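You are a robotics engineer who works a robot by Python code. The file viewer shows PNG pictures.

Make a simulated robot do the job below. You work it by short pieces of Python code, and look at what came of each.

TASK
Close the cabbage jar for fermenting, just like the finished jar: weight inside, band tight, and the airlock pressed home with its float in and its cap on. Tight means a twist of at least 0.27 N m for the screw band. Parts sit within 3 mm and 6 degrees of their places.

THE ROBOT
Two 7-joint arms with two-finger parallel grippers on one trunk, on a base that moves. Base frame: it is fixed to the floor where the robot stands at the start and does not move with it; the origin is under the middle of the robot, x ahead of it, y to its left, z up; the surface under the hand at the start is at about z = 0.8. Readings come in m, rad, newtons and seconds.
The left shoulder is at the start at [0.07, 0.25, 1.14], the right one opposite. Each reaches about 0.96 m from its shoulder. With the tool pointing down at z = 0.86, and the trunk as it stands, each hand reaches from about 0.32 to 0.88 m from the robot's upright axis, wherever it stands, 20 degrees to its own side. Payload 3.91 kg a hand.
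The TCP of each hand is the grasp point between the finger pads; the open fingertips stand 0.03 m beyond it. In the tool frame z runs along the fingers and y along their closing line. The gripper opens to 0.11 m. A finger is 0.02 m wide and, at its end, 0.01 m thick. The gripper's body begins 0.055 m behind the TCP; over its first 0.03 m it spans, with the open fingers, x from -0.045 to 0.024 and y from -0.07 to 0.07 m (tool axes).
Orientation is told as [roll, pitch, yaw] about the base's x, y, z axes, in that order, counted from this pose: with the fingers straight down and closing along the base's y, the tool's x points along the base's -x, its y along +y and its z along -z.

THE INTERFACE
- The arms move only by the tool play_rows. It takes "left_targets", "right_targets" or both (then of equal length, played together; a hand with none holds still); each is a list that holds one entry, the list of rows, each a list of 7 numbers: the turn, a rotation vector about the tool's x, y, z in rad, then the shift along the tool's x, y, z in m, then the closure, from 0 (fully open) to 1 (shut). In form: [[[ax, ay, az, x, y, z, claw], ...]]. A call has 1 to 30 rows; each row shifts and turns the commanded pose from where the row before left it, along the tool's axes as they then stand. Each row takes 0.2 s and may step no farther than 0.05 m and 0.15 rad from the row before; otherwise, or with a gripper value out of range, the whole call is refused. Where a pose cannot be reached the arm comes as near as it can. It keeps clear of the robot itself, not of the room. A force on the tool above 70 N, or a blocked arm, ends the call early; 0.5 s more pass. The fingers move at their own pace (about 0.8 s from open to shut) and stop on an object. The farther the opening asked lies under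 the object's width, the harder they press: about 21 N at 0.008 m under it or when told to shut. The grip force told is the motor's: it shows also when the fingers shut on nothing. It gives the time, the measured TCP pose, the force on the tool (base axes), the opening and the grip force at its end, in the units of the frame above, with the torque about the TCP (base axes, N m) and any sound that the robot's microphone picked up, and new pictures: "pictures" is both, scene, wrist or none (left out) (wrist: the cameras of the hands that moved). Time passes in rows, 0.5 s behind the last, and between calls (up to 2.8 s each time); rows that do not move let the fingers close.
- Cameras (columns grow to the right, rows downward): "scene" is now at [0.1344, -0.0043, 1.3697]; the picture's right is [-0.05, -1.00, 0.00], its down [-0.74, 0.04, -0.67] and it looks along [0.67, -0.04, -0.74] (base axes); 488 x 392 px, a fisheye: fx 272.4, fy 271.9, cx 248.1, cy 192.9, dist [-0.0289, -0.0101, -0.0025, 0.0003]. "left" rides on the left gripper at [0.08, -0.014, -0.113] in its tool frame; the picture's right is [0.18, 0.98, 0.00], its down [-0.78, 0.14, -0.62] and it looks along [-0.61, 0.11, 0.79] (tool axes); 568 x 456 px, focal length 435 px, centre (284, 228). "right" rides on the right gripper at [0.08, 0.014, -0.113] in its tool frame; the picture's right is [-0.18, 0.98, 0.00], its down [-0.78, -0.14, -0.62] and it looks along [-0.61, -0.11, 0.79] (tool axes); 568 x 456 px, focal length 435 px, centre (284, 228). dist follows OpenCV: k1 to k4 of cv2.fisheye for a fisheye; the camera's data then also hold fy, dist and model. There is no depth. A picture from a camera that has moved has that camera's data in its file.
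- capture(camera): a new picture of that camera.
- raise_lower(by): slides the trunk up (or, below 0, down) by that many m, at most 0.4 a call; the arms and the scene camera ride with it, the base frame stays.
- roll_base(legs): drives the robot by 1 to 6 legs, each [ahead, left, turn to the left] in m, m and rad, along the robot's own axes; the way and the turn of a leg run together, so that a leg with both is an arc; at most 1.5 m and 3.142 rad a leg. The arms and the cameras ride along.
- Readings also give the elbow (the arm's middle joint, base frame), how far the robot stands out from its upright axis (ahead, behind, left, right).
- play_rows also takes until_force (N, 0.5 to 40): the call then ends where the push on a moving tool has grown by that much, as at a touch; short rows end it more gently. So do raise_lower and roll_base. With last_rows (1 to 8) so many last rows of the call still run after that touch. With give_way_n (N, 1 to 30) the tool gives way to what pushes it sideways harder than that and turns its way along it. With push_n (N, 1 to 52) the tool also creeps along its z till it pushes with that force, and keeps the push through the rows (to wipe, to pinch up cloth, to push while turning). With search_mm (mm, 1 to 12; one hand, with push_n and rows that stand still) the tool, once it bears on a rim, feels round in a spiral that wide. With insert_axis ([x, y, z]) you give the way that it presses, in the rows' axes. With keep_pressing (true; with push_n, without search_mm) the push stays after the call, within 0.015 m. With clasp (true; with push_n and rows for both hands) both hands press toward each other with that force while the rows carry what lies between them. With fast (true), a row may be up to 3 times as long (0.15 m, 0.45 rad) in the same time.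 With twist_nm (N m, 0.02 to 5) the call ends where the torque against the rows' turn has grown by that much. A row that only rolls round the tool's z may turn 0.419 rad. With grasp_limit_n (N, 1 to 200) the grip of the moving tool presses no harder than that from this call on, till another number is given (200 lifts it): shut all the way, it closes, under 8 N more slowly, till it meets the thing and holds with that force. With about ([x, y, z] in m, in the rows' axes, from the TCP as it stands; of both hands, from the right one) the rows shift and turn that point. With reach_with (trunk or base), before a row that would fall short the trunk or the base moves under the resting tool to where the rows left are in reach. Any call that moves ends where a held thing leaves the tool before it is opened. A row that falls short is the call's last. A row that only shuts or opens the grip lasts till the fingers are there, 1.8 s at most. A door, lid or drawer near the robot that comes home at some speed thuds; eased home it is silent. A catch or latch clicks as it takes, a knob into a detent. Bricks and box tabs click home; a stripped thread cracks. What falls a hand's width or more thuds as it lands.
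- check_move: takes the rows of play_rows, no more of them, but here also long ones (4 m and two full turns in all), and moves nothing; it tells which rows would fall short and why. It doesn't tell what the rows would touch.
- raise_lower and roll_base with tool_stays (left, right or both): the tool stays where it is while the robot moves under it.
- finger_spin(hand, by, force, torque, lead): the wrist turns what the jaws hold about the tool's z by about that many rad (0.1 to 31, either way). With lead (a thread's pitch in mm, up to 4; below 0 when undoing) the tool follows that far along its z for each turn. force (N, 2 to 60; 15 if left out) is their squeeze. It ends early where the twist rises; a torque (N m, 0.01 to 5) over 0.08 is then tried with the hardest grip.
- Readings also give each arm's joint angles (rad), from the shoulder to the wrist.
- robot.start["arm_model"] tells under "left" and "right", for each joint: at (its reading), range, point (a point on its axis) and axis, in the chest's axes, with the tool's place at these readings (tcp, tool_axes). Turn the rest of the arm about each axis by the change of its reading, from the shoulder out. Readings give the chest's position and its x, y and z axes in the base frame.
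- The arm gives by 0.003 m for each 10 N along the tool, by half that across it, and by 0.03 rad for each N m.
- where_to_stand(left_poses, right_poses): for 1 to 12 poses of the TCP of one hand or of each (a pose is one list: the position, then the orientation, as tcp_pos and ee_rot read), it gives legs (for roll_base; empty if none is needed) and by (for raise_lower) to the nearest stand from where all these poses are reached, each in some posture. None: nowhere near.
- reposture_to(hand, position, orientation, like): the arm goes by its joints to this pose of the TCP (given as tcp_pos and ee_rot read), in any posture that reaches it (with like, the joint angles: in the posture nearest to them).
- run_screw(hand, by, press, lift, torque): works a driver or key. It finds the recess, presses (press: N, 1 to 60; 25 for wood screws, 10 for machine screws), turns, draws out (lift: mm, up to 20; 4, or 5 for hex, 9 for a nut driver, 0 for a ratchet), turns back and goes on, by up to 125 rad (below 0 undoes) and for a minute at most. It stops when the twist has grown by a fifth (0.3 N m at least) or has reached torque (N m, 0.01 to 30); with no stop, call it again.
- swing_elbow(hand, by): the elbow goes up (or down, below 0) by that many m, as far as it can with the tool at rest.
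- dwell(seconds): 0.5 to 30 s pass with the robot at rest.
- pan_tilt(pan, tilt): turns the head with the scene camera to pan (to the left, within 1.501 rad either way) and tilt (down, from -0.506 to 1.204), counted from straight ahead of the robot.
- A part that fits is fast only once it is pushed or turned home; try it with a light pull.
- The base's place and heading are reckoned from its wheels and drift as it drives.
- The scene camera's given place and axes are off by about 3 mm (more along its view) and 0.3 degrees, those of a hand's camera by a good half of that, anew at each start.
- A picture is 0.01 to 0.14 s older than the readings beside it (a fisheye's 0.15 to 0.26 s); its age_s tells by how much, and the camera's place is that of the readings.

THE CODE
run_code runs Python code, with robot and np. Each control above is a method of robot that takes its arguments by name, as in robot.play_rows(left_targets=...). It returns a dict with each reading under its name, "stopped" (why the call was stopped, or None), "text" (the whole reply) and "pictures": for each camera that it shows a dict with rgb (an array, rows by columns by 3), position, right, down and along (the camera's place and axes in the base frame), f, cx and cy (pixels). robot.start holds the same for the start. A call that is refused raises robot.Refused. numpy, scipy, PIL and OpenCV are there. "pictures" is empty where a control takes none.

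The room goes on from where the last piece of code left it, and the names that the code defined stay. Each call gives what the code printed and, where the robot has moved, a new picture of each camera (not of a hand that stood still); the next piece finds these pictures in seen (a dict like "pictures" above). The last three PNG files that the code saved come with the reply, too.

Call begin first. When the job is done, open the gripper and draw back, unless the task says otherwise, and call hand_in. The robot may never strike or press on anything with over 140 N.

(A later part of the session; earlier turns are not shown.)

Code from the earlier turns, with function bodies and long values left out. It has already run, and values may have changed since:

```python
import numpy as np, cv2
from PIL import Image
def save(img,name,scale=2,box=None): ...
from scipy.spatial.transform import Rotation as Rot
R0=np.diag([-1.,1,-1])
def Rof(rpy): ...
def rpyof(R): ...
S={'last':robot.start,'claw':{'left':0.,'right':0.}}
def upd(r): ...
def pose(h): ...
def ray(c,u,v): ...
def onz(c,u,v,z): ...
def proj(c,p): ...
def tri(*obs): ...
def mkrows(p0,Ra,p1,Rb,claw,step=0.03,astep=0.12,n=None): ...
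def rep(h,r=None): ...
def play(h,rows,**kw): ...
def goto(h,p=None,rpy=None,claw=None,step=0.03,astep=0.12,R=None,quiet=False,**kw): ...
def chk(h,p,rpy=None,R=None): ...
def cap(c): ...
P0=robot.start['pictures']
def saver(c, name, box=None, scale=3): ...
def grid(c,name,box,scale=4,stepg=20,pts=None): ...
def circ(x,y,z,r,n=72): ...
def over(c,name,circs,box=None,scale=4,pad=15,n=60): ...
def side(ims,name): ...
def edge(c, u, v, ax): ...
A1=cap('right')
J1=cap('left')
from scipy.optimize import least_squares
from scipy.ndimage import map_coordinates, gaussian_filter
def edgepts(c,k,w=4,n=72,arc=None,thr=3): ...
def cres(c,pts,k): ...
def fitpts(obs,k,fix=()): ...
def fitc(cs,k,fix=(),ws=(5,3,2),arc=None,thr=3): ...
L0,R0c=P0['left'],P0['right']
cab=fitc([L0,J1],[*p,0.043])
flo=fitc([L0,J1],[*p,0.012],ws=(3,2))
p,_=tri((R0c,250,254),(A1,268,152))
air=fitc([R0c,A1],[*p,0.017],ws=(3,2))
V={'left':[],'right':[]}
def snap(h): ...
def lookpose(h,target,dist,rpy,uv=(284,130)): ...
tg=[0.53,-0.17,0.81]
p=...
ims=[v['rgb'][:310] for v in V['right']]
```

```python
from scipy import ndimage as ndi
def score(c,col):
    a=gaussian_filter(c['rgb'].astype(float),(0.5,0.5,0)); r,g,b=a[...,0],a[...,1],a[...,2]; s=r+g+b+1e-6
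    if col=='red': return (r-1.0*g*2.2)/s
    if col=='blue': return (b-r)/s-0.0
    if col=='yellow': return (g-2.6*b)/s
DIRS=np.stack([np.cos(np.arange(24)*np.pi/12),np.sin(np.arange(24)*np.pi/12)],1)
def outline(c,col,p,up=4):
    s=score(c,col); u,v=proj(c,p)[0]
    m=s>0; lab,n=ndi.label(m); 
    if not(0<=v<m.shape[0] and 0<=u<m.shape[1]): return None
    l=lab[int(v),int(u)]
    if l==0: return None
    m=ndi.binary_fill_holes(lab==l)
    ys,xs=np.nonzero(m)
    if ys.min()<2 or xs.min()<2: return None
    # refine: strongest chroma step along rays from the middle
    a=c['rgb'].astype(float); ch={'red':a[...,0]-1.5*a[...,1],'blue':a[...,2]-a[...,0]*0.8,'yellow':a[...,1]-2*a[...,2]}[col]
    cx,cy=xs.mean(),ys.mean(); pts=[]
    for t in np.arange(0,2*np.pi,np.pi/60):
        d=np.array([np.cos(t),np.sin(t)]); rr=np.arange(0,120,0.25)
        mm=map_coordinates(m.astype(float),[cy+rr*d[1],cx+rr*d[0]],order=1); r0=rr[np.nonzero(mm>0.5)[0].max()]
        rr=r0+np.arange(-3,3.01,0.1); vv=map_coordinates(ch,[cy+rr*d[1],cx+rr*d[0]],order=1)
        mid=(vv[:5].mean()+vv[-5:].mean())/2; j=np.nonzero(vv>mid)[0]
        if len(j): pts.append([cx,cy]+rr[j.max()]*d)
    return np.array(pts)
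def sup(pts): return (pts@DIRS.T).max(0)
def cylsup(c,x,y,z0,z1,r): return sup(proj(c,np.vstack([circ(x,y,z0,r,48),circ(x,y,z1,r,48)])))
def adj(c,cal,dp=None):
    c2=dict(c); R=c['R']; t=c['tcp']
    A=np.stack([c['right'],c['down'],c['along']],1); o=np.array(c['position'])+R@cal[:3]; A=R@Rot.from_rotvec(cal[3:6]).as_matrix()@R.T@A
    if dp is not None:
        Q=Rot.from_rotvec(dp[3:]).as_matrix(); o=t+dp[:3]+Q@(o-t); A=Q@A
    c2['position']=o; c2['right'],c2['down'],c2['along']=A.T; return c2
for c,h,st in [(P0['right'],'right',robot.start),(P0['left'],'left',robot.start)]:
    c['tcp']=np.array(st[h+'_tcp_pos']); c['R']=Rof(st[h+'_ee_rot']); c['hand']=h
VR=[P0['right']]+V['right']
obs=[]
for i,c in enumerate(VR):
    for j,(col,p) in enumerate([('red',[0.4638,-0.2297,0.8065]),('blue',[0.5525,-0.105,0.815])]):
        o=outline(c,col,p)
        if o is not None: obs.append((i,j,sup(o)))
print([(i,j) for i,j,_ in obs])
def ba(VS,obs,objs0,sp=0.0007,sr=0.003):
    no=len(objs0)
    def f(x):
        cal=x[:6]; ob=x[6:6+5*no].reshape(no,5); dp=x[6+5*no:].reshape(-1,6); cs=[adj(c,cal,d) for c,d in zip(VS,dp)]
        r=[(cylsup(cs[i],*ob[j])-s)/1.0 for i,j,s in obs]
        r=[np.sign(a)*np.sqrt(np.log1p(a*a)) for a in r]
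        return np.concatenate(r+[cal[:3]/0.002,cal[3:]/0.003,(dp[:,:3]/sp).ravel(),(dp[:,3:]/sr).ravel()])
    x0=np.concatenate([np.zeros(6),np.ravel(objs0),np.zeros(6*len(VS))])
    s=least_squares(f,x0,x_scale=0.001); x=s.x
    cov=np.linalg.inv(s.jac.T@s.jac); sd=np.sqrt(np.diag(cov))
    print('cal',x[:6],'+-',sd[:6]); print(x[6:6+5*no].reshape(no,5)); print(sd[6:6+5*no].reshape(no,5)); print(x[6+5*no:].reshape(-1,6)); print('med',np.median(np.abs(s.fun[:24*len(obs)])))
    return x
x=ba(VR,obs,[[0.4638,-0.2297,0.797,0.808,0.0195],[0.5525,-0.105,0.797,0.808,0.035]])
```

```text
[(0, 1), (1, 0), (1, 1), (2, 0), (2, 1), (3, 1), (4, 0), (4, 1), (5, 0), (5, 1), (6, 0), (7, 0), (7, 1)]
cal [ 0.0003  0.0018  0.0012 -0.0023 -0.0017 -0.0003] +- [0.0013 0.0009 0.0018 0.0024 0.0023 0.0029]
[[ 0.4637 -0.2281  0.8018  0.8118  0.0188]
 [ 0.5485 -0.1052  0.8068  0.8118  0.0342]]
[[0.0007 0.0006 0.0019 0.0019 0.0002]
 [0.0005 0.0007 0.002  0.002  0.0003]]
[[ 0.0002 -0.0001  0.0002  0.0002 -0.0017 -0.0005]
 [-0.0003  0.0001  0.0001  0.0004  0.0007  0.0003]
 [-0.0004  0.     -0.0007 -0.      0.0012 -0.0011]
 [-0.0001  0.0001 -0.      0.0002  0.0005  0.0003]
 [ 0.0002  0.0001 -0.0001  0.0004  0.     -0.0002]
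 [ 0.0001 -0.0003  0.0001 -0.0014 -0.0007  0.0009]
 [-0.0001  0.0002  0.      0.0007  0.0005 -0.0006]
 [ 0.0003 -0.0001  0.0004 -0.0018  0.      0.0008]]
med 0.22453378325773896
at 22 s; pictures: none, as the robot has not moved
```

```python
CAL={'right':x[:6].copy(),'left':np.zeros(6)}
OB={'cap':x[6:11].copy(),'wt':x[11:16].copy()}
def C(c): return adj(c,CAL[c['hand']])
goto('right',[0.66,-0.2,1.03],[0,0,-1.2],step=0.04,astep=0.14); AR1=snap('right')
goto('right',[0.57,-0.27,1.03],[0,0,0],step=0.04,astep=0.14); AR2=snap('right')
goto('right',[0.78,-0.25,1.0],[0,0,0],step=0.04,astep=0.14); B1=snap('right')
chk('right',[0.865,-0.24,0.835],[0,0,0])
chk('right',[0.865,-0.24,0.95],[0,0,0])
side([AR1['rgb'][:320],AR2['rgb'][:320],B1['rgb'][:320]],'a.png')
```

```text
right t 24.5 pos [ 0.66   -0.2019  1.0325] rot [ 0.007 -0.006 -1.191] F [-0.6, 0.0, -0.2] T [-0.01, -0.03, -0.02] gap 0.1099 grip 0.0 stop None
right t 26.7 pos [ 0.5689 -0.2698  1.0293] rot [ 0.003  0.003 -0.008] F [0.8, 0.6, -0.1] T [0.0, -0.01, -0.01] gap 0.1099 grip 0.0 stop None
right t 28.4 pos [ 0.7813 -0.2506  1.0008] rot [-0.006  0.004  0.   ] F [-0.3, 0.4, -0.2] T [0.01, -0.01, -0.06] gap 0.1099 grip 0.0 stop None
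right hand would fall short: row 3, 4 (row 3: joint 7 at its end (1 is at the shoulder); short by 0.013 m and 0.0 rad; no clear posture reaches the last pose from here; it does with the base 0.1 m ahead and 0.0 to the left; it does with the tool turned by [0.0, -0.524, 0.0] rad about the base axes; with reach_with the robot looks for a place from which the rows are in reach)
right hand would fall short: row 2 (row 2: joint 7 at its end (1 is at the shoulder); short by 0.026 m and 0.0 rad; no clear posture reaches the last pose from here; it does with the base 0.1 m ahead and 0.0 to the left; it does with the tool turned by [0.0, -0.524, 0.0] rad about the base axes; with reach_with the robot looks for a place from which the rows are in reach)
at 28 s; pictures: scene, right, a.png
```

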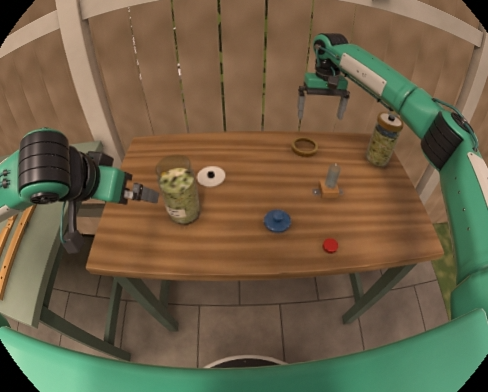

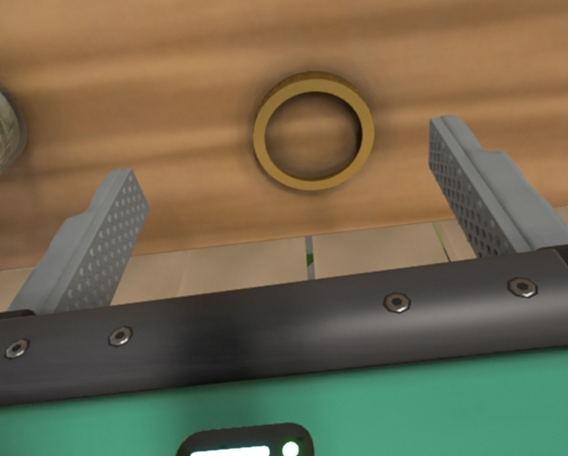

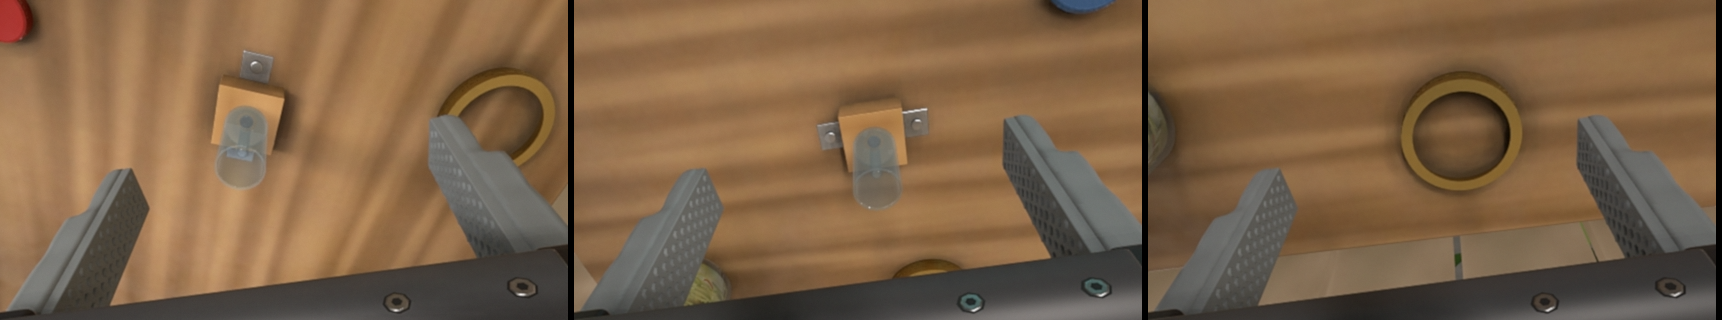

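```python
print(S['last']['right_joint angles'])
goto('right',[0.6,-0.27,1.04],[0,0,0],step=0.04,astep=0.14)
goto('left',[0.45,0.22,1.12],[0,0,0],step=0.04,astep=0.14)
r=upd(robot.roll_base(legs=[[0.07,0,0]])); print(r['text'])
chk('right',[0.865,-0.24,0.835],[0,0,0])
chk('right',[0.865,-0.24,0.95],[0,0,0])
chk('right',[0.4637,-0.228,0.835],[0,0,0])
```

```text
[1.567, 0.429, -1.405, 0.906, -1.679, 1.7, -2.672]
right t 29.9 pos [ 0.6006 -0.2676  1.0387] rot [-0.003 -0.004  0.001] F [0.4, 0.0, -0.2] T [0.0, -0.02, -0.01] gap 0.1099 grip 0.2 stop None
left t 32.0 pos [0.4492 0.22   1.118 ] rot [ 0.    -0.006 -0.003] F [0.8, 0.0, -0.5] T [-0.02, 0.01, 0.0] gap 0.1102 grip 0.1 stop None
clock: 33.7
left_tcp_pos: [0.5189, 0.2198, 1.1184]
left_ee_rot: [0.0, -0.006, -0.003]
left_wrist_force: [0.5, -0.4, -0.2]
left_wrist_torque: [0.01, 0.01, 0.03]
left_finger_gap: 0.1102
left_grip_force: 0.0
left_joint angles: [1.719, 0.899, -1.25, 2.129, 1.885, -1.883, 1.29]
left_elbow: [0.4006, 0.5526, 1.1923]
right_tcp_pos: [0.6704, -0.268, 1.0389]
right_ee_rot: [0.0, -0.001, 0.0]
right_wrist_force: [0.6, -1.0, 0.4]
right_wrist_torque: [0.0, 0.0, -0.03]
right_finger_gap: 0.1099
right_grip_force: 0.1
right_joint angles: [1.543, 0.834, -1.307, 1.721, -1.557, 1.812, -2.257]
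right_elbow: [0.4244, -0.5356, 1.1384]
trunk travel left (down, up): [-0.58, 0.36]
robot x, y, heading: [0.0713, -0.0056, -0.0]
stands out: [0.654, 0.29, 0.628, 0.614]
chest position: [0.0743, -0.0011, 1.1461]
chest axes: [[1.0, 0.0001, -0.0033], [-0.0001, 1.0, 0.0001], [0.0033, -0.0001, 1.0]]
head pan, tilt: [-0.054, 0.829]
every row is in reach
every row is in reach
every row is in reach
at 34 s; pictures: scene, right, left
```

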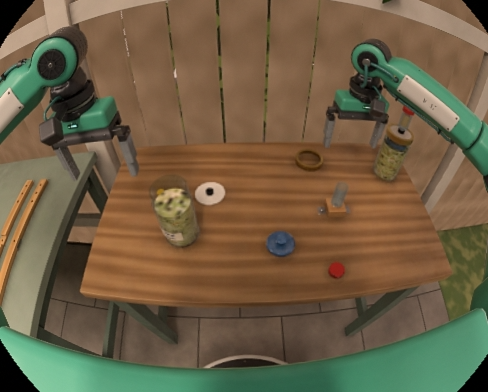

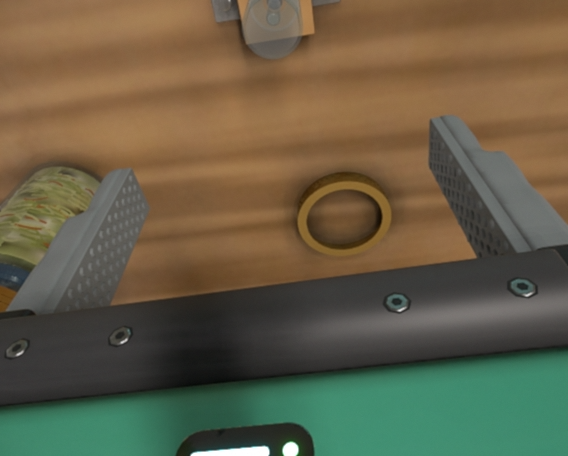

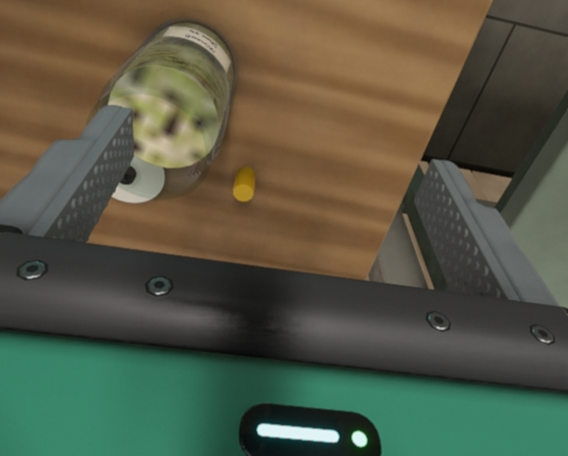

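```python
V['left']=[]
tg=[0.66,0.14,0.86]
for rpy,dist in [([0,0,-0.7],0.36),([0,0,0],0.36),([0,0,0.8],0.36),([0,0,1.6],0.36),([0,0,2.4],0.36),([0,0,3.14],0.36),([0,0,3.9],0.36)]:
    p=lookpose('left',tg,dist,rpy); p[2]=max(p[2],1.06)
    r=goto('left',p,rpy,step=0.04,astep=0.14); snap('left')
    if 'short' in r['text']: break
ims=[v['rgb'][:310] for v in V['left']]
while len(ims)%3: ims.append(ims[0]*0)
Image.fromarray(np.vstack([np.hstack(ims[i:i+3]) for i in range(0,len(ims),3)])).save('a.png')
print(S['last']['text'])
```

```text
left t 35.2 pos [0.5963 0.1774 1.073 ] rot [ 0.002 -0.001 -0.7  ] F [0.2, -1.1, -0.1] T [-0.03, -0.02, 0.01] gap 0.1102 grip 0.0 stop None
left t 36.7 pos [0.5884 0.1272 1.0714] rot [-0.001  0.006  0.   ] F [0.0, 0.1, 0.3] T [0.03, 0.0, -0.02] gap 0.1102 grip 0.0 stop None
left t 38.5 pos [0.6178 0.0822 1.0689] rot [-0.002 -0.007  0.8  ] F [0.4, 0.0, -0.1] T [-0.01, 0.02, -0.02] gap 0.1102 grip 0.2 stop None
left t 40.2 pos [0.674  0.0647 1.0753] rot [0.004 0.005 1.602] F [-0.9, -0.1, -0.3] T [-0.05, 0.01, 0.01] gap 0.1102 grip 0.1 stop None
left t 42.6 pos [0.7199 0.1004 1.071 ] rot [ 0.003 -0.003  2.39 ] F [0.5, -0.9, 0.1] T [-0.02, 0.03, 0.03] gap 0.1102 grip 0.1 stop None
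left t 43.6 pos [0.7215 0.1025 1.0713] rot [ 0.003 -0.003  2.39 ] F [0.2, 0.0, -0.1] T [-0.03, -0.02, 0.0] gap 0.1102 grip 0.0 stop None
   >> left hand out of reach, approached as far as the arm can: row 1 (row 1: joint 3, 7 at its end (1 is at the shoulder); short by 0.008 m and 0.122 rad)
clock: 43.6
left_tcp_pos: [0.7215, 0.1025, 1.0713]
left_ee_rot: [0.003, -0.003, 2.39]
left_wrist_force: [0.2, 0.0, -0.1]
left_wrist_torque: [-0.03, -0.02, 0.0]
left_finger_gap: 0.1102
left_grip_force: 0.0
left_joint angles: [2.347, 0.136, -2.553, 1.429, 2.587, -1.117, 3.016]
left_elbow: [0.4354, 0.296, 1.4121]
left hand out of reach, approached as far as the arm can: row 1 (row 1: joint 3, 7 at its end (1 is at the shoulder); short by 0.008 m and 0.122 rad)
right_tcp_pos: [0.6696, -0.2698, 1.0386]
right_ee_rot: [0.0, 0.0, 0.0]
right_wrist_force: [-0.3, 0.6, -0.4]
right_wrist_torque: [0.0, 0.03, 0.0]
right_finger_gap: 0.1099
right_grip_force: 0.1
right_joint angles: [1.545, 0.834, -1.307, 1.721, -1.557, 1.813, -2.257]
right_elbow: [0.4227, -0.5325, 1.141]
left joints allow a turn about the tool's z of: [6.283, 0.0]
trunk travel left (down, up): [-0.58, 0.36]
robot x, y, heading: [0.0711, -0.0056, -0.0]
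stands out: [0.748, 0.29, 0.371, 0.615]
chest position: [0.0748, -0.0011, 1.1441]
chest axes: [[1.0, 0.0001, -0.0043], [-0.0001, 1.0, 0.0009], [0.0043, -0.0009, 1.0]]
head pan, tilt: [-0.054, 0.829]
at 44 s; pictures: scene, left, a.png
```

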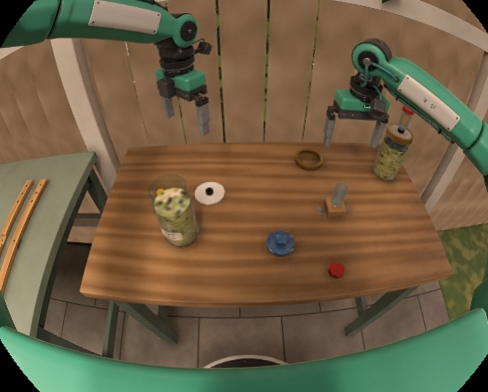

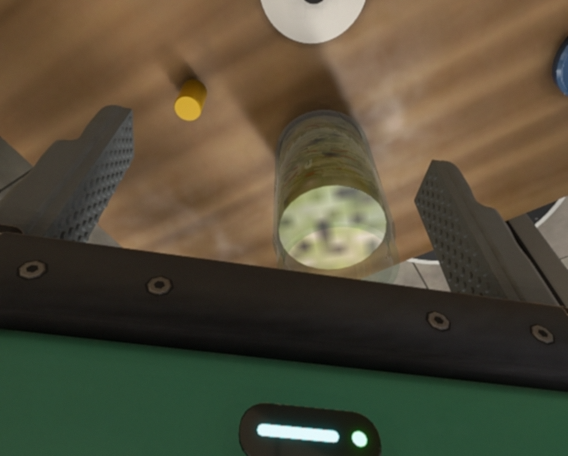

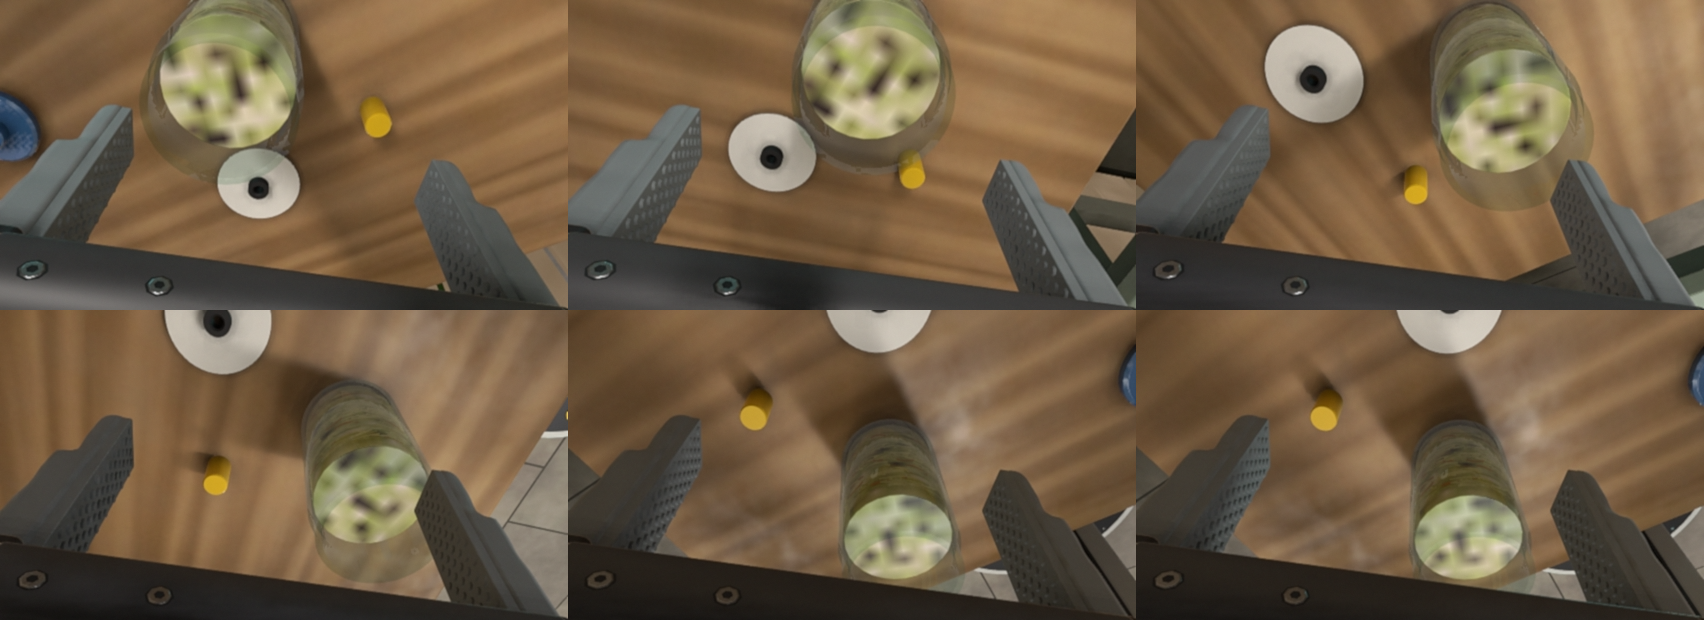

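```python
goto('left',[0.66,0.12,1.08],[0,0,1.0],step=0.04,astep=0.14)
for rpy,dist,tg in [([0,0,-0.3],0.36,[0.68,0.12,0.86]),([0,0,-1.5],0.36,[0.67,0.14,0.86]),([0,0,-2.3],0.38,[0.68,0.14,0.86]),([0,0,-3.1],0.38,[0.68,0.14,0.86])]:
    p=lookpose('left',tg,dist,rpy); p[2]=max(p[2],1.06)
    r=goto('left',p,rpy,step=0.04,astep=0.14); snap('left')
    if 'short' in r['text']: break
ims=[v['rgb'][:310] for v in V['left'][6:]]
while len(ims)%2: ims.append(ims[0]*0)
Image.fromarray(np.vstack([np.hstack(ims[i:i+2]) for i in range(0,len(ims),2)])).save('a.png')
print(S['last']['left_joint angles'])
```

```text
left t 46.2 pos [0.6592 0.1185 1.0808] rot [-0.005 -0.005  1.003] F [-0.4, -0.5, 0.5] T [-0.02, -0.05, 0.03] gap 0.1102 grip 0.0 stop None
left t 48.6 pos [0.6079 0.1314 1.071 ] rot [ 0.003 -0.001 -0.303] F [-0.3, 0.2, 0.1] T [0.0, 0.05, 0.02] gap 0.1102 grip 0.1 stop None
left t 51.3 pos [0.6528 0.2104 1.0711] rot [-0.004  0.001 -1.495] F [0.6, -0.2, 0.1] T [0.0, 0.03, 0.0] gap 0.1102 grip 0.0 stop None
left t 53.1 pos [0.7239 0.2081 1.0919] rot [ 0.003  0.002 -2.305] F [-0.8, -0.1, 0.2] T [0.0, 0.0, 0.01] gap 0.1102 grip 0.1 stop None
left t 54.9 pos [0.7615 0.1578 1.089 ] rot [ 0.004 -0.001 -3.099] F [-0.8, -0.7, 0.3] T [-0.05, -0.03, 0.02] gap 0.1102 grip 0.1 stop None
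[1.864, 0.471, -1.682, 1.292, 1.815, -1.66, -2.283]
at 55 s; pictures: scene, left, a.png
```

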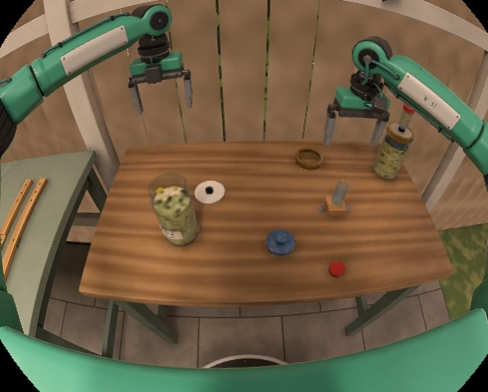

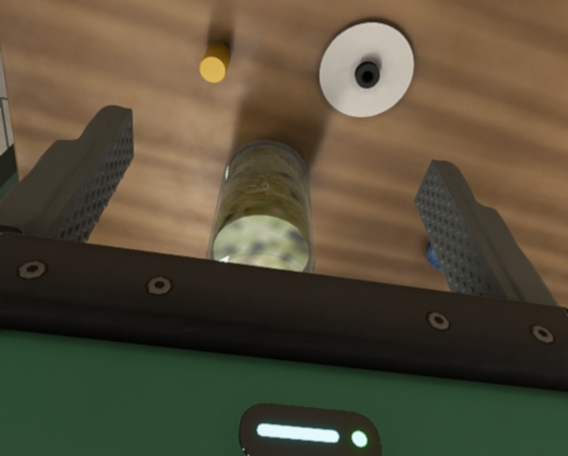

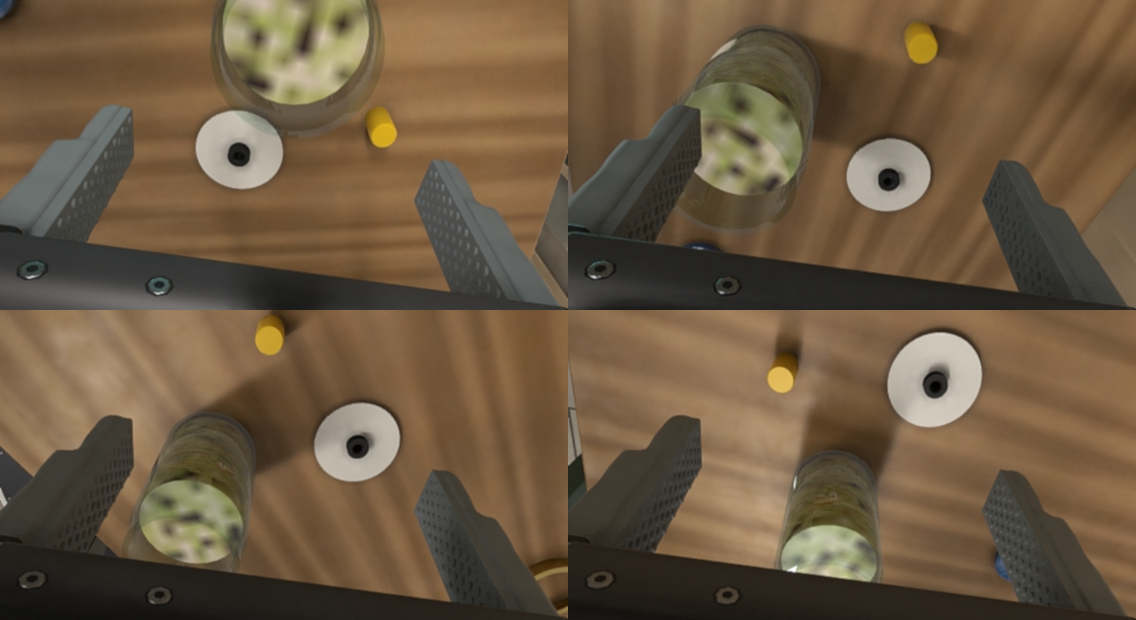

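```python
VL=V['left'][:]
lid=fitc([VL[i] for i in (2,6,7,8,9)],[0.72,0.075,0.803,0.043],ws=(10,6,3))
cab=fitc([VL[i] for i in (0,1,2,3,4,8)],cab,ws=(6,3))
flo=fitc(VL,flo,ws=(4,3))
def ba2(VS,ks,cal0,w=3,sp=0.0007,sr=0.003,dp0=None,use=None):
    no=len(ks); dp0=np.zeros((len(VS),6)) if dp0 is None else dp0
    obs=[]
    for i,c in enumerate(VS):
        for j,k in enumerate(ks):
            if use and not use(i,j): continue
            p=edgepts(adj(c,cal0,dp0[i]),k,w,n=36,thr=6)
            if len(p)>8: obs.append((i,j,p))
    def f(x):
        cal=x[:6]; ob=x[6:6+4*no].reshape(no,4); dp=x[6+4*no:].reshape(-1,6); cs=[adj(c,cal,d) for c,d in zip(VS,dp)]
        r=[cres(cs[i],p,ob[j])/0.7 for i,j,p in obs]
        r=[0.6*np.sign(a)*np.sqrt(np.log1p(a*a)) for a in r]
        return np.concatenate(r+[cal[:3]/0.002,cal[3:]/0.003,(dp[:,:3]/sp).ravel(),(dp[:,3:]/sr).ravel()])
    x0=np.concatenate([cal0,np.ravel(ks),dp0.ravel()])
    s=least_squares(f,x0,x_scale=0.001,max_nfev=25); x=s.x
    sd=np.sqrt(np.diag(np.linalg.inv(s.jac.T@s.jac)))
    print('cal',x[:6],'+-',sd[:6]); print(x[6:6+4*no].reshape(no,4)); print(sd[6:6+4*no].reshape(no,4))
    return x[:6],x[6:6+4*no].reshape(no,4),x[6+4*no:].reshape(-1,6)
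cal,ks,dp=ba2(VL,[lid,cab,flo],np.zeros(6),w=4)
cal,ks,dp=ba2(VL,ks,cal,w=2.5,dp0=dp); print(dp)
CAL['left']=cal; lid,cab,flo=ks
side([over(adj(VL[i],cal,dp[i]),None,ks,scale=2.5) for i in (2,7,8)],'a.png')
```

```text
fit [0.726  0.0716 0.7982 0.0432] med px 0.51 [72, 72, 72, 72, 72]
fit [0.5924 0.1398 0.9208 0.0415] med px 0.84 [72, 63, 72, 70, 72, 72]
fit [0.7088 0.2076 0.8304 0.0113] med px 0.72 [72, 72, 72, 72, 72, 72, 72, 72, 72, 72]
cal [-0.0007  0.0008  0.0001  0.0008 -0.0028 -0.0002] +- [0.0017 0.0007 0.002  0.0013 0.0019 0.0029]
[[0.725  0.0727 0.8039 0.0426]
 [0.5936 0.14   0.9238 0.041 ]
 [0.7082 0.2067 0.8357 0.011 ]]
[[0.0008 0.0009 0.005  0.0005]
 [0.0009 0.0004 0.0037 0.0005]
 [0.0006 0.0008 0.0046 0.0001]]
cal [-0.0008  0.0008  0.0001  0.001  -0.0027 -0.0002] +- [0.0017 0.0007 0.002  0.0013 0.0019 0.0029]
[[0.725  0.0727 0.8039 0.0426]
 [0.5937 0.14   0.9238 0.041 ]
 [0.7082 0.2067 0.8357 0.011 ]]
[[0.0008 0.0009 0.005  0.0005]
 [0.0009 0.0004 0.0037 0.0005]
 [0.0006 0.0008 0.0046 0.0001]]
[[ 0.0008  0.0003 -0.0005 -0.0005 -0.0009 -0.001 ]
 [ 0.0003 -0.0006  0.0004 -0.0007 -0.001   0.0001]
 [-0.0011  0.0002 -0.0001  0.0002  0.003   0.0003]
 [-0.0003 -0.0009 -0.0001 -0.0024  0.0007  0.0011]
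 [ 0.0006  0.001   0.0002  0.0038 -0.0014 -0.0014]
 [-0.0003  0.0002  0.0002  0.0007  0.0017 -0.0006]
 [ 0.0003 -0.0003 -0.0003 -0.0001 -0.001   0.0013]
 [-0.0002  0.     -0.0004 -0.      0.0009 -0.0003]
 [ 0.0003  0.0003  0.0004  0.0014 -0.0011  0.0001]
 [-0.0004 -0.0002  0.0003 -0.0003  0.0025  0.0005]]
at 55 s; pictures: none, as the robot has not moved
```

```python
JAR=np.array([0.5937,0.140])
goto('left',[0.66,0.30,1.09],[0,0,-1.57],step=0.04,astep=0.14)
chk('left',[0.58,0.29,1.0],[0,-0.9,-1.57])
goto('left',[0.58,0.29,1.0],[0,-0.9,-1.57]); JS=snap('left')
print(S['last']['left_joint angles'],S['last']['left_elbow'])
goto('right',[0.53,-0.12,1.0],[0,0,0],claw=0.55,step=0.04); W1=snap('right')
goto('right',[0.5485,-0.1052,0.90],[0,0,0]); W2=snap('right')
def fitcyl(cs,col,k,free=(0,1)):
    k=np.array(k,float); ob=[(c,outline(c,col,[k[0],k[1],k[3]])) for c in cs]; ob=[(c,sup(o)) for c,o in ob if o is not None]
    def f(x):
        kk=k.copy(); kk[list(free)]=x; return np.concatenate([cylsup(c,*kk)-s for c,s in ob])
    s=least_squares(f,k[list(free)],loss='cauchy',f_scale=0.7,x_scale=0.001); k[list(free)]=s.x; print('cyl',k,np.median(abs(s.fun)),len(ob)); return k
for cs in ([C(W1)],[C(W2)]): 
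    try: fitcyl(cs,'blue',OB['wt'])
    except Exception as e: print(e)
over(C(JS),'a.png',[cab,(*JAR,0.965,0.043)],scale=3,pad=40,n=24)
```

```text
left t 57.4 pos [0.6596 0.3019 1.0897] rot [-0.001  0.004 -1.567] F [0.5, -0.9, 0.2] T [0.0, -0.02, 0.02] gap 0.1102 grip 0.0 stop None
every row is in reach
left t 60.0 pos [0.5801 0.2896 1.001 ] rot [ 0.002 -0.9   -1.57 ] F [-0.3, 0.0, 0.5] T [-0.01, 0.01, 0.0] gap 0.1102 grip 0.0 stop None
[1.639, 1.312, -1.695, 1.922, 2.391, -1.061, -1.215] [0.2604, 0.6339, 1.1438]
right t 61.8 pos [ 0.5284 -0.1189  1.0001] rot [-0.005 -0.001  0.001] F [0.0, -0.4, -0.9] T [0.02, 0.02, 0.04] gap 0.0497 grip 0.1 stop None
right t 63.1 pos [ 0.5497 -0.1079  0.8998] rot [ 0.003 -0.001  0.001] F [-0.2, -0.6, -0.3] T [-0.01, 0.0, 0.0] gap 0.0497 grip 0.0 stop None
cyl [ 0.5493 -0.105   0.8068  0.8118  0.0342] 0.4103557451490829 1
cyl [ 0.5497 -0.1039  0.8068  0.8118  0.0342] 0.5427045221321407 1
at 63 s; pictures: scene, right, left, a.png
```

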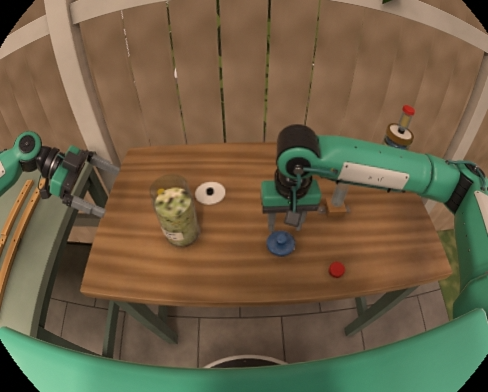

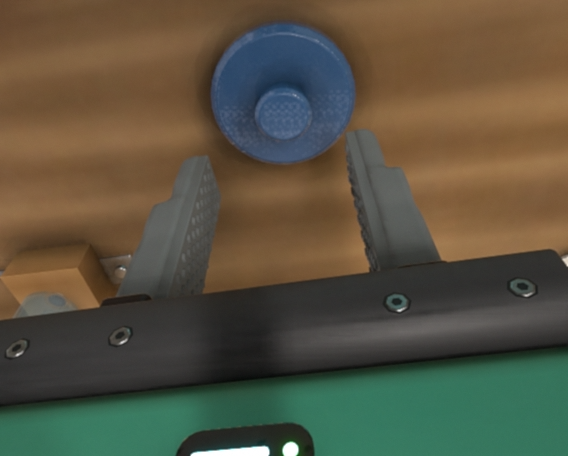

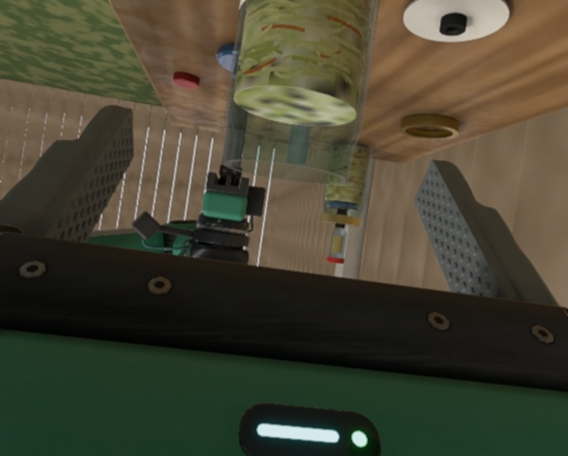

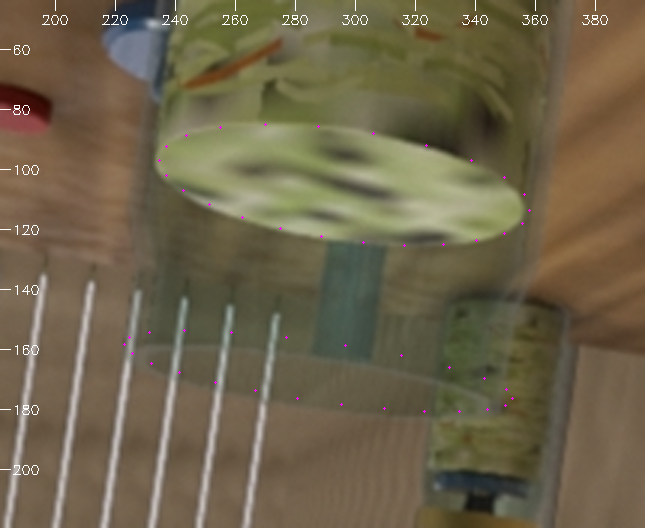

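```python
EST={h:pose(h) for h in('left','right')}
def meas(h):
    r=S['last']; return np.array(r[h+'_tcp_pos'],float),Rof(r[h+'_ee_rot'])
def play(h,rows,**kw):
    p,R=EST[h]; p=p.copy(); R=R.copy(); L=0
    for w in rows:
        p=p+R@np.array(w[3:6]); R=R@Rot.from_rotvec(w[:3]).as_matrix(); L+=np.linalg.norm(w[3:6])+0.1*np.linalg.norm(w[:3])
    r=upd(robot.play_rows(**{h+'_targets':[rows]},**kw)); S['claw'][h]=rows[-1][6]
    pm,Rm=meas(h); dr=Rot.from_matrix(R.T@Rm).as_rotvec()
    a=0.3 if L<0.06 else 0.55; b=0.3
    if r['stopped'] or np.linalg.norm(pm-p)>0.004 or any(k in kw for k in('push_n','give_way_n')): a=1
    if np.linalg.norm(dr)>0.02 or 'give_way_n' in kw: b=1
    EST[h]=(p+a*(pm-p),R@Rot.from_rotvec(b*dr).as_matrix()); return r
def goto(h,p=None,rpy=None,claw=None,step=0.03,astep=0.12,R=None,quiet=False,**kw):
    p0,Ra=EST[h]
    p1=p0 if p is None else np.array(p,float)
    Rb=R if R is not None else (Ra if rpy is None else Rof(rpy))
    c=S['claw'][h] if claw is None else claw
    rows=mkrows(p0,Ra,p1,Rb,c,step,astep)
    for i in range(0,len(rows),30):
        r=play(h,rows[i:i+30],**kw)
        if r['stopped'] or 'short by' in r['text']: break
    if not quiet: rep(h)
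    return r
def by(h,d,**kw): return goto(h,EST[h][0]+np.array(d,float),**kw)
def grip(h,c,n=1,**kw):
    r=play(h,[[0,0,0,0,0,0,c]]*n,**kw); rep(h); return r
def cl(gap): return float(np.clip(1-gap/0.11,0,1))
def snap(h):
    r=robot.capture(camera=h); c=dict(r['pictures'][h]); c['tcp'],c['R']=meas(h); c['hand']=h; c['est']=EST[h]; V[h].append(c); return c
goto('right',[0.5492,-0.1048,0.865],[0,0,0],claw=cl(0.04),step=0.015)
r=goto('right',[0.5492,-0.1048,0.832],[0,0,0],step=0.002,until_force=3)
print(r['text'])
```

```text
right t 64.3 pos [ 0.5492 -0.1042  0.8633] rot [ 0.003 -0.001  0.001] F [-0.4, -0.3, 1.0] T [0.02, -0.02, 0.0] gap 0.04 grip 0.0 stop None
right t 67.5 pos [ 0.5496 -0.1029  0.8453] rot [ 0.001 -0.001  0.001] F [0.1, 0.3, 0.2] T [0.01, 0.0, -0.02] gap 0.04 grip 0.1 stop stopped in row 13 (right hand): the force on the tool changed by as much as was asked; the commanded pose now lies on the row's line, as far along as the tool got
clock: 67.5
left_tcp_pos: [0.5807, 0.2887, 0.9998]
left_ee_rot: [0.001, -0.9, -1.57]
left_wrist_force: [-0.8, -0.4, 0.4]
left_wrist_torque: [0.02, 0.0, 0.0]
left_finger_gap: 0.1102
left_grip_force: 0.1
left_joint angles: [1.627, 1.311, -1.7, 1.918, 2.389, -1.051, -1.227]
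left_elbow: [0.2609, 0.6339, 1.1495]
right_tcp_pos: [0.5496, -0.1029, 0.8453]
right_ee_rot: [0.001, -0.001, 0.001]
right_wrist_force: [0.1, 0.3, 0.2]
right_wrist_torque: [0.01, 0.0, -0.02]
right_finger_gap: 0.04
right_grip_force: 0.1
right_joint angles: [1.248, 0.616, -1.499, 2.018, -1.861, 1.576, -1.751]
right_elbow: [0.4601, -0.4639, 1.0373]
right joints allow a turn about the tool's z of: [4.887, -1.222]
trunk travel left (down, up): [-0.58, 0.36]
robot x, y, heading: [0.0711, -0.0056, -0.0]
stands out: [0.58, 0.29, 0.706, 0.533]
chest position: [0.0729, 0.0004, 1.1438]
chest axes: [[1.0, 0.0001, -0.0034], [-0.0001, 1.0, -0.001], [0.0034, 0.001, 1.0]]
head pan, tilt: [-0.054, 0.829]
stopped in row 13 (right hand): the force on the tool changed by as much as was asked; the commanded pose now lies on the row's line, as far along as the tool got
at 67 s; pictures: scene, right
```

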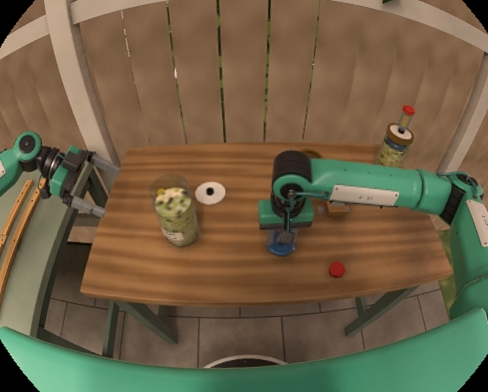

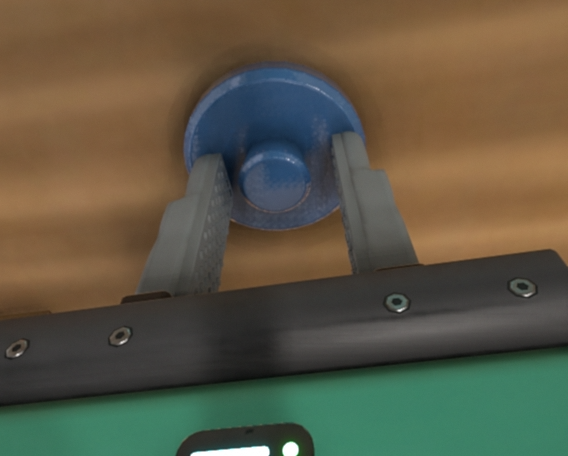

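```python
by('right',[0,-0.0015,0.001])
grip('right',cl(0.028))
grip('right',1.0)
by('right',[0,0,0.03],step=0.01)
r=upd(robot.dwell(seconds=1)); rep('right')
W3=snap('right')
def tc(c):
    # camera in the tool frame, turned so that axes match the base at zero orientation, origin at the TCP
    c=C(c); Q=R0@c['R'].T; d=dict(c); d['position']=Q@(c['position']-c['tcp'])
    for k in('right','down','along'): d[k]=Q@c[k]
    return d
k=fitcyl([tc(W3)],'blue',[0,0,-0.037,-0.032,0.0342],free=(0,1,2,3))
kn=fitc([tc(W3)],[0,0,-0.012,0.011],fix=(3,),ws=(8,4,2))
over(tc(W3),'a.png',[(k[0],k[1],k[2],k[4]),(k[0],k[1],k[3],k[4]),kn])
```

```text
right t 67.9 pos [ 0.5487 -0.1037  0.846 ] rot [ 0.001 -0.001  0.001] F [0.0, -0.8, -0.3] T [0.03, -0.02, -0.01] gap 0.04 grip 0.0 stop None
right t 68.6 pos [ 0.5489 -0.1038  0.8451] rot [0.001 0.001 0.001] F [-0.4, -0.5, -0.5] T [-0.01, 0.01, -0.04] gap 0.0283 grip 0.1 stop None
   >> left_mean force: [-0.21, 0.04, 0.14]
   >> right_mean force: [0.1, -0.15, 0.13]
right t 69.2 pos [ 0.5489 -0.104   0.8451] rot [ 0.001  0.    -0.001] F [-0.6, -0.2, 0.2] T [0.01, 0.0, 0.03] gap 0.0251 grip 21.2 stop None
   >> left_mean force: [0.28, 0.0, -0.1]
   >> right_mean force: [-0.09, -0.12, -0.17]
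right t 70.4 pos [ 0.55   -0.1042  0.875 ] rot [ 0.001  0.    -0.001] F [0.0, 0.6, -1.8] T [0.02, -0.04, -0.03] gap 0.0251 grip 21.3 stop None
right t 71.4 pos [ 0.5499 -0.1042  0.8748] rot [ 0.001  0.    -0.001] F [0.4, 0.2, -2.3] T [-0.01, 0.0, 0.0] gap 0.0251 grip 20.8 stop None
   >> left_mean force: [0.13, 0.1, 0.04]
   >> right_mean force: [0.06, -0.07, -1.28]
cyl [-0.0013  0.001  -0.0385 -0.0349  0.0342] 0.3442191181073184 1
fit [-0.0022  0.001  -0.0133  0.011 ] med px 0.29 [71]
at 71 s; pictures: scene, right, a.png
```

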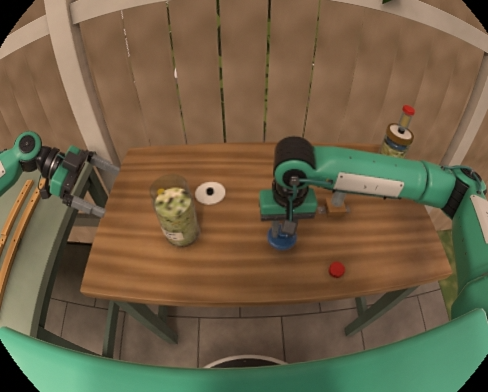

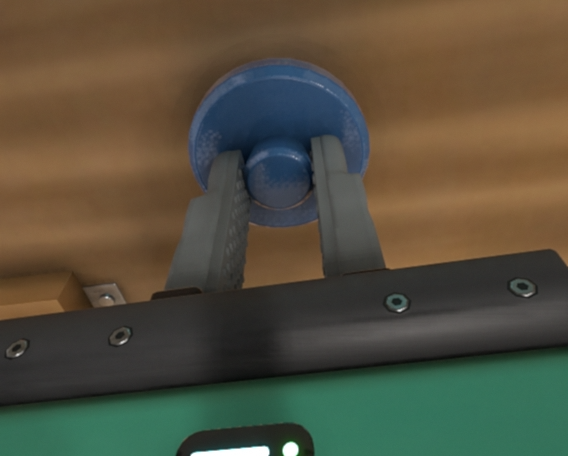

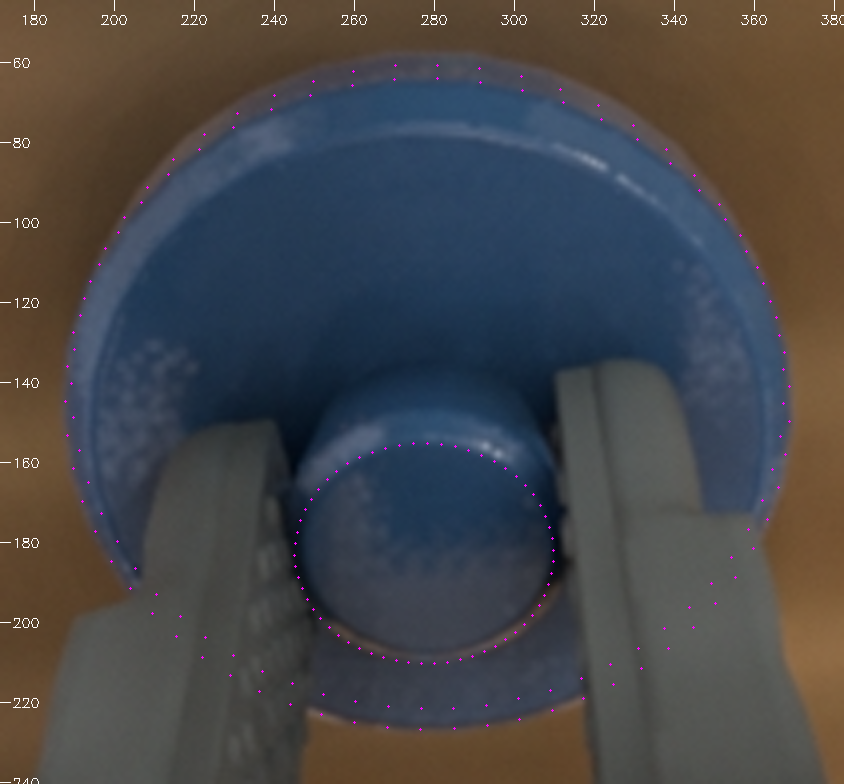

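```python
goto('right',[0.55,-0.10,1.05],[0,0,0],step=0.03)
goto('right',[0.55,0.07,1.05],[0,0,0],step=0.03); JR1=snap('right')
goto('right',[JAR[0]+0.001,JAR[1],1.022],[0,0,0],step=0.02); JR2=snap('right'); JL2=snap('left')
fitc([C(JR1)],cab,fix=(2,3),ws=(5,3))
fitc([C(JL2)],cab,fix=(1,3),ws=(5,3))
side([over(C(JR2),None,[cab,(*JAR,0.966,0.043),(*JAR,0.966,0.039)],scale=3,pad=40,n=24),over(C(JL2),None,[cab,(*JAR,0.966,0.043),(*JAR,0.99,0.035)],scale=4,pad=40,n=24)],'a.png')
```

```text
right t 73.7 pos [ 0.5511 -0.1008  1.0492] rot [ 0.003  0.    -0.001] F [0.1, 0.6, -2.2] T [-0.01, 0.03, 0.01] gap 0.0251 grip 20.8 stop None
right t 75.5 pos [0.5481 0.0692 1.0507] rot [ 0.003  0.    -0.001] F [0.2, -0.2, -1.8] T [0.0, -0.02, -0.04] gap 0.0251 grip 20.6 stop None
right t 77.1 pos [0.596  0.1388 1.0217] rot [ 0.003  0.    -0.001] F [-0.5, 0.1, -1.7] T [-0.01, 0.04, 0.03] gap 0.0251 grip 21.1 stop None
fit [0.5943 0.1388 0.9238 0.041 ] med px 0.41 [71]
fit [0.5932 0.14   0.9265 0.041 ] med px 0.38 [72]
at 77 s; pictures: scene, right, a.png
```

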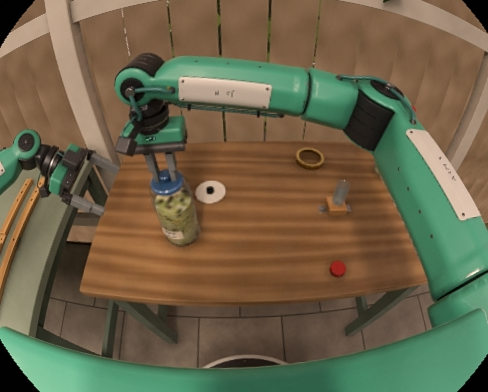

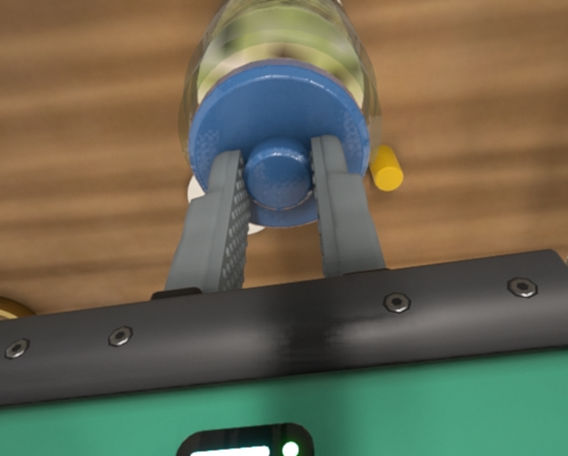

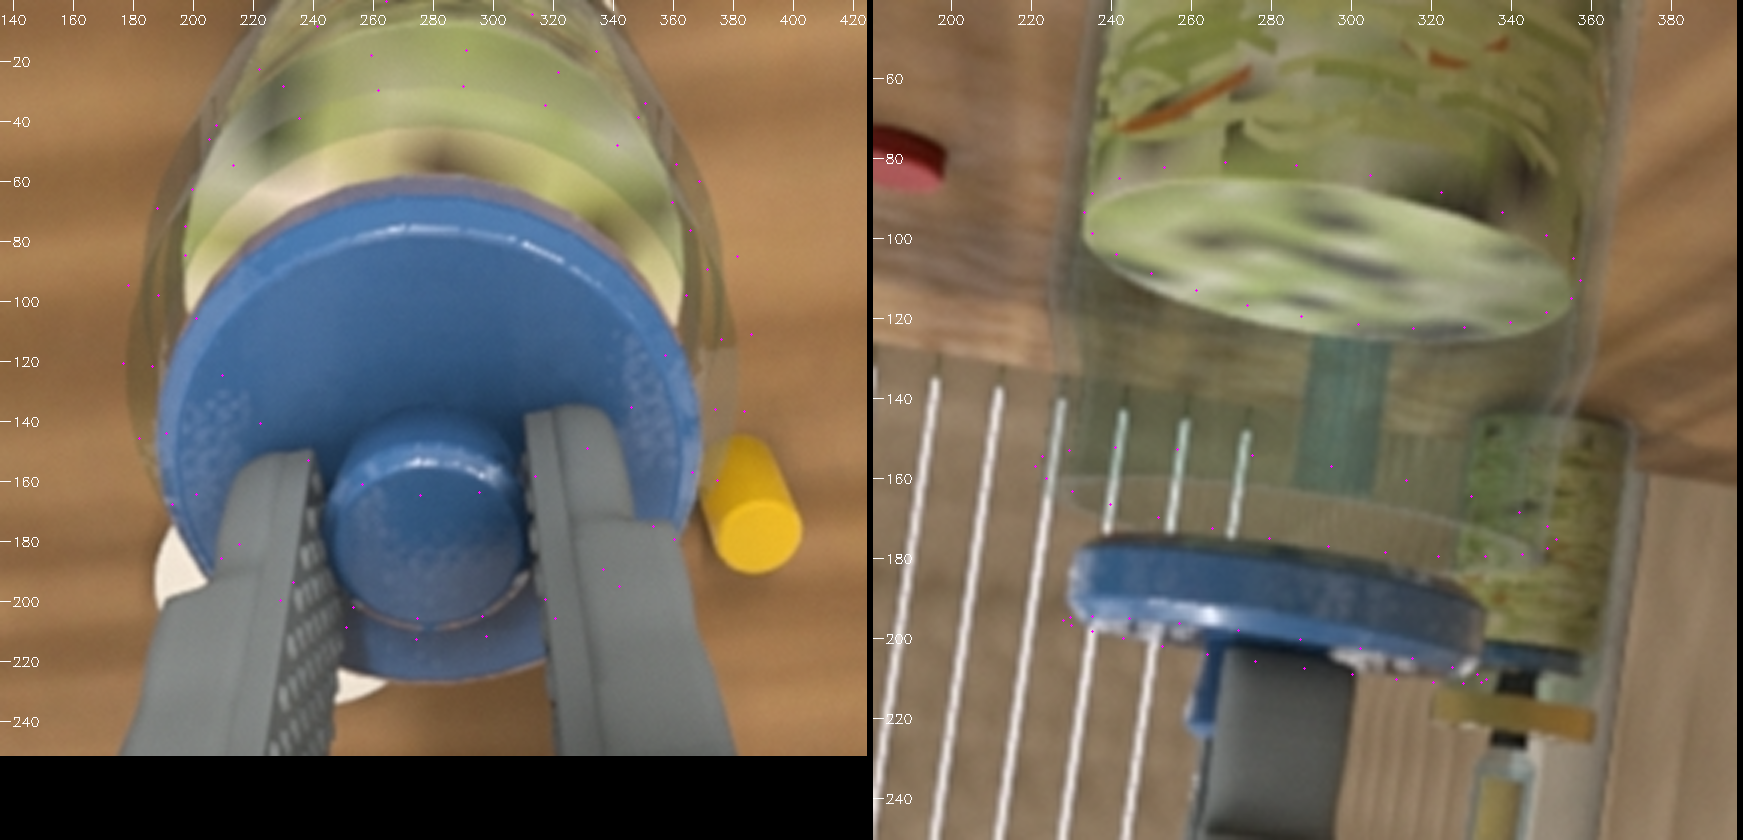

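```python
by('right',[-0.0004,0,0],quiet=True)
p=EST['right'][0]
r=goto('right',[p[0],p[1],0.98],step=0.004,until_force=3)
if not r['stopped']: r=goto('right',[p[0],p[1],0.96],step=0.0015,until_force=3)
JL3=snap('left')
over(C(JL3),'a.png',[cab,(*JAR,0.966,0.043),(*JAR,0.935,0.035)],scale=4,pad=40,n=24)
```

```text
right t 80.2 pos [0.5946 0.1406 0.9787] rot [ 0.003  0.    -0.001] F [0.1, 0.3, -0.3] T [0.02, -0.03, 0.01] gap 0.0251 grip 20.7 stop None
right t 82.5 pos [0.5938 0.1399 0.9705] rot [ 0.003  0.    -0.001] F [0.6, -1.1, 0.2] T [0.03, 0.01, -0.01] gap 0.0251 grip 21.0 stop stopped in row 9 (right hand): the force on the tool changed by as much as was asked; the commanded pose now lies on the row's line, as far along as the tool got
at 83 s; pictures: scene, right, a.png
```

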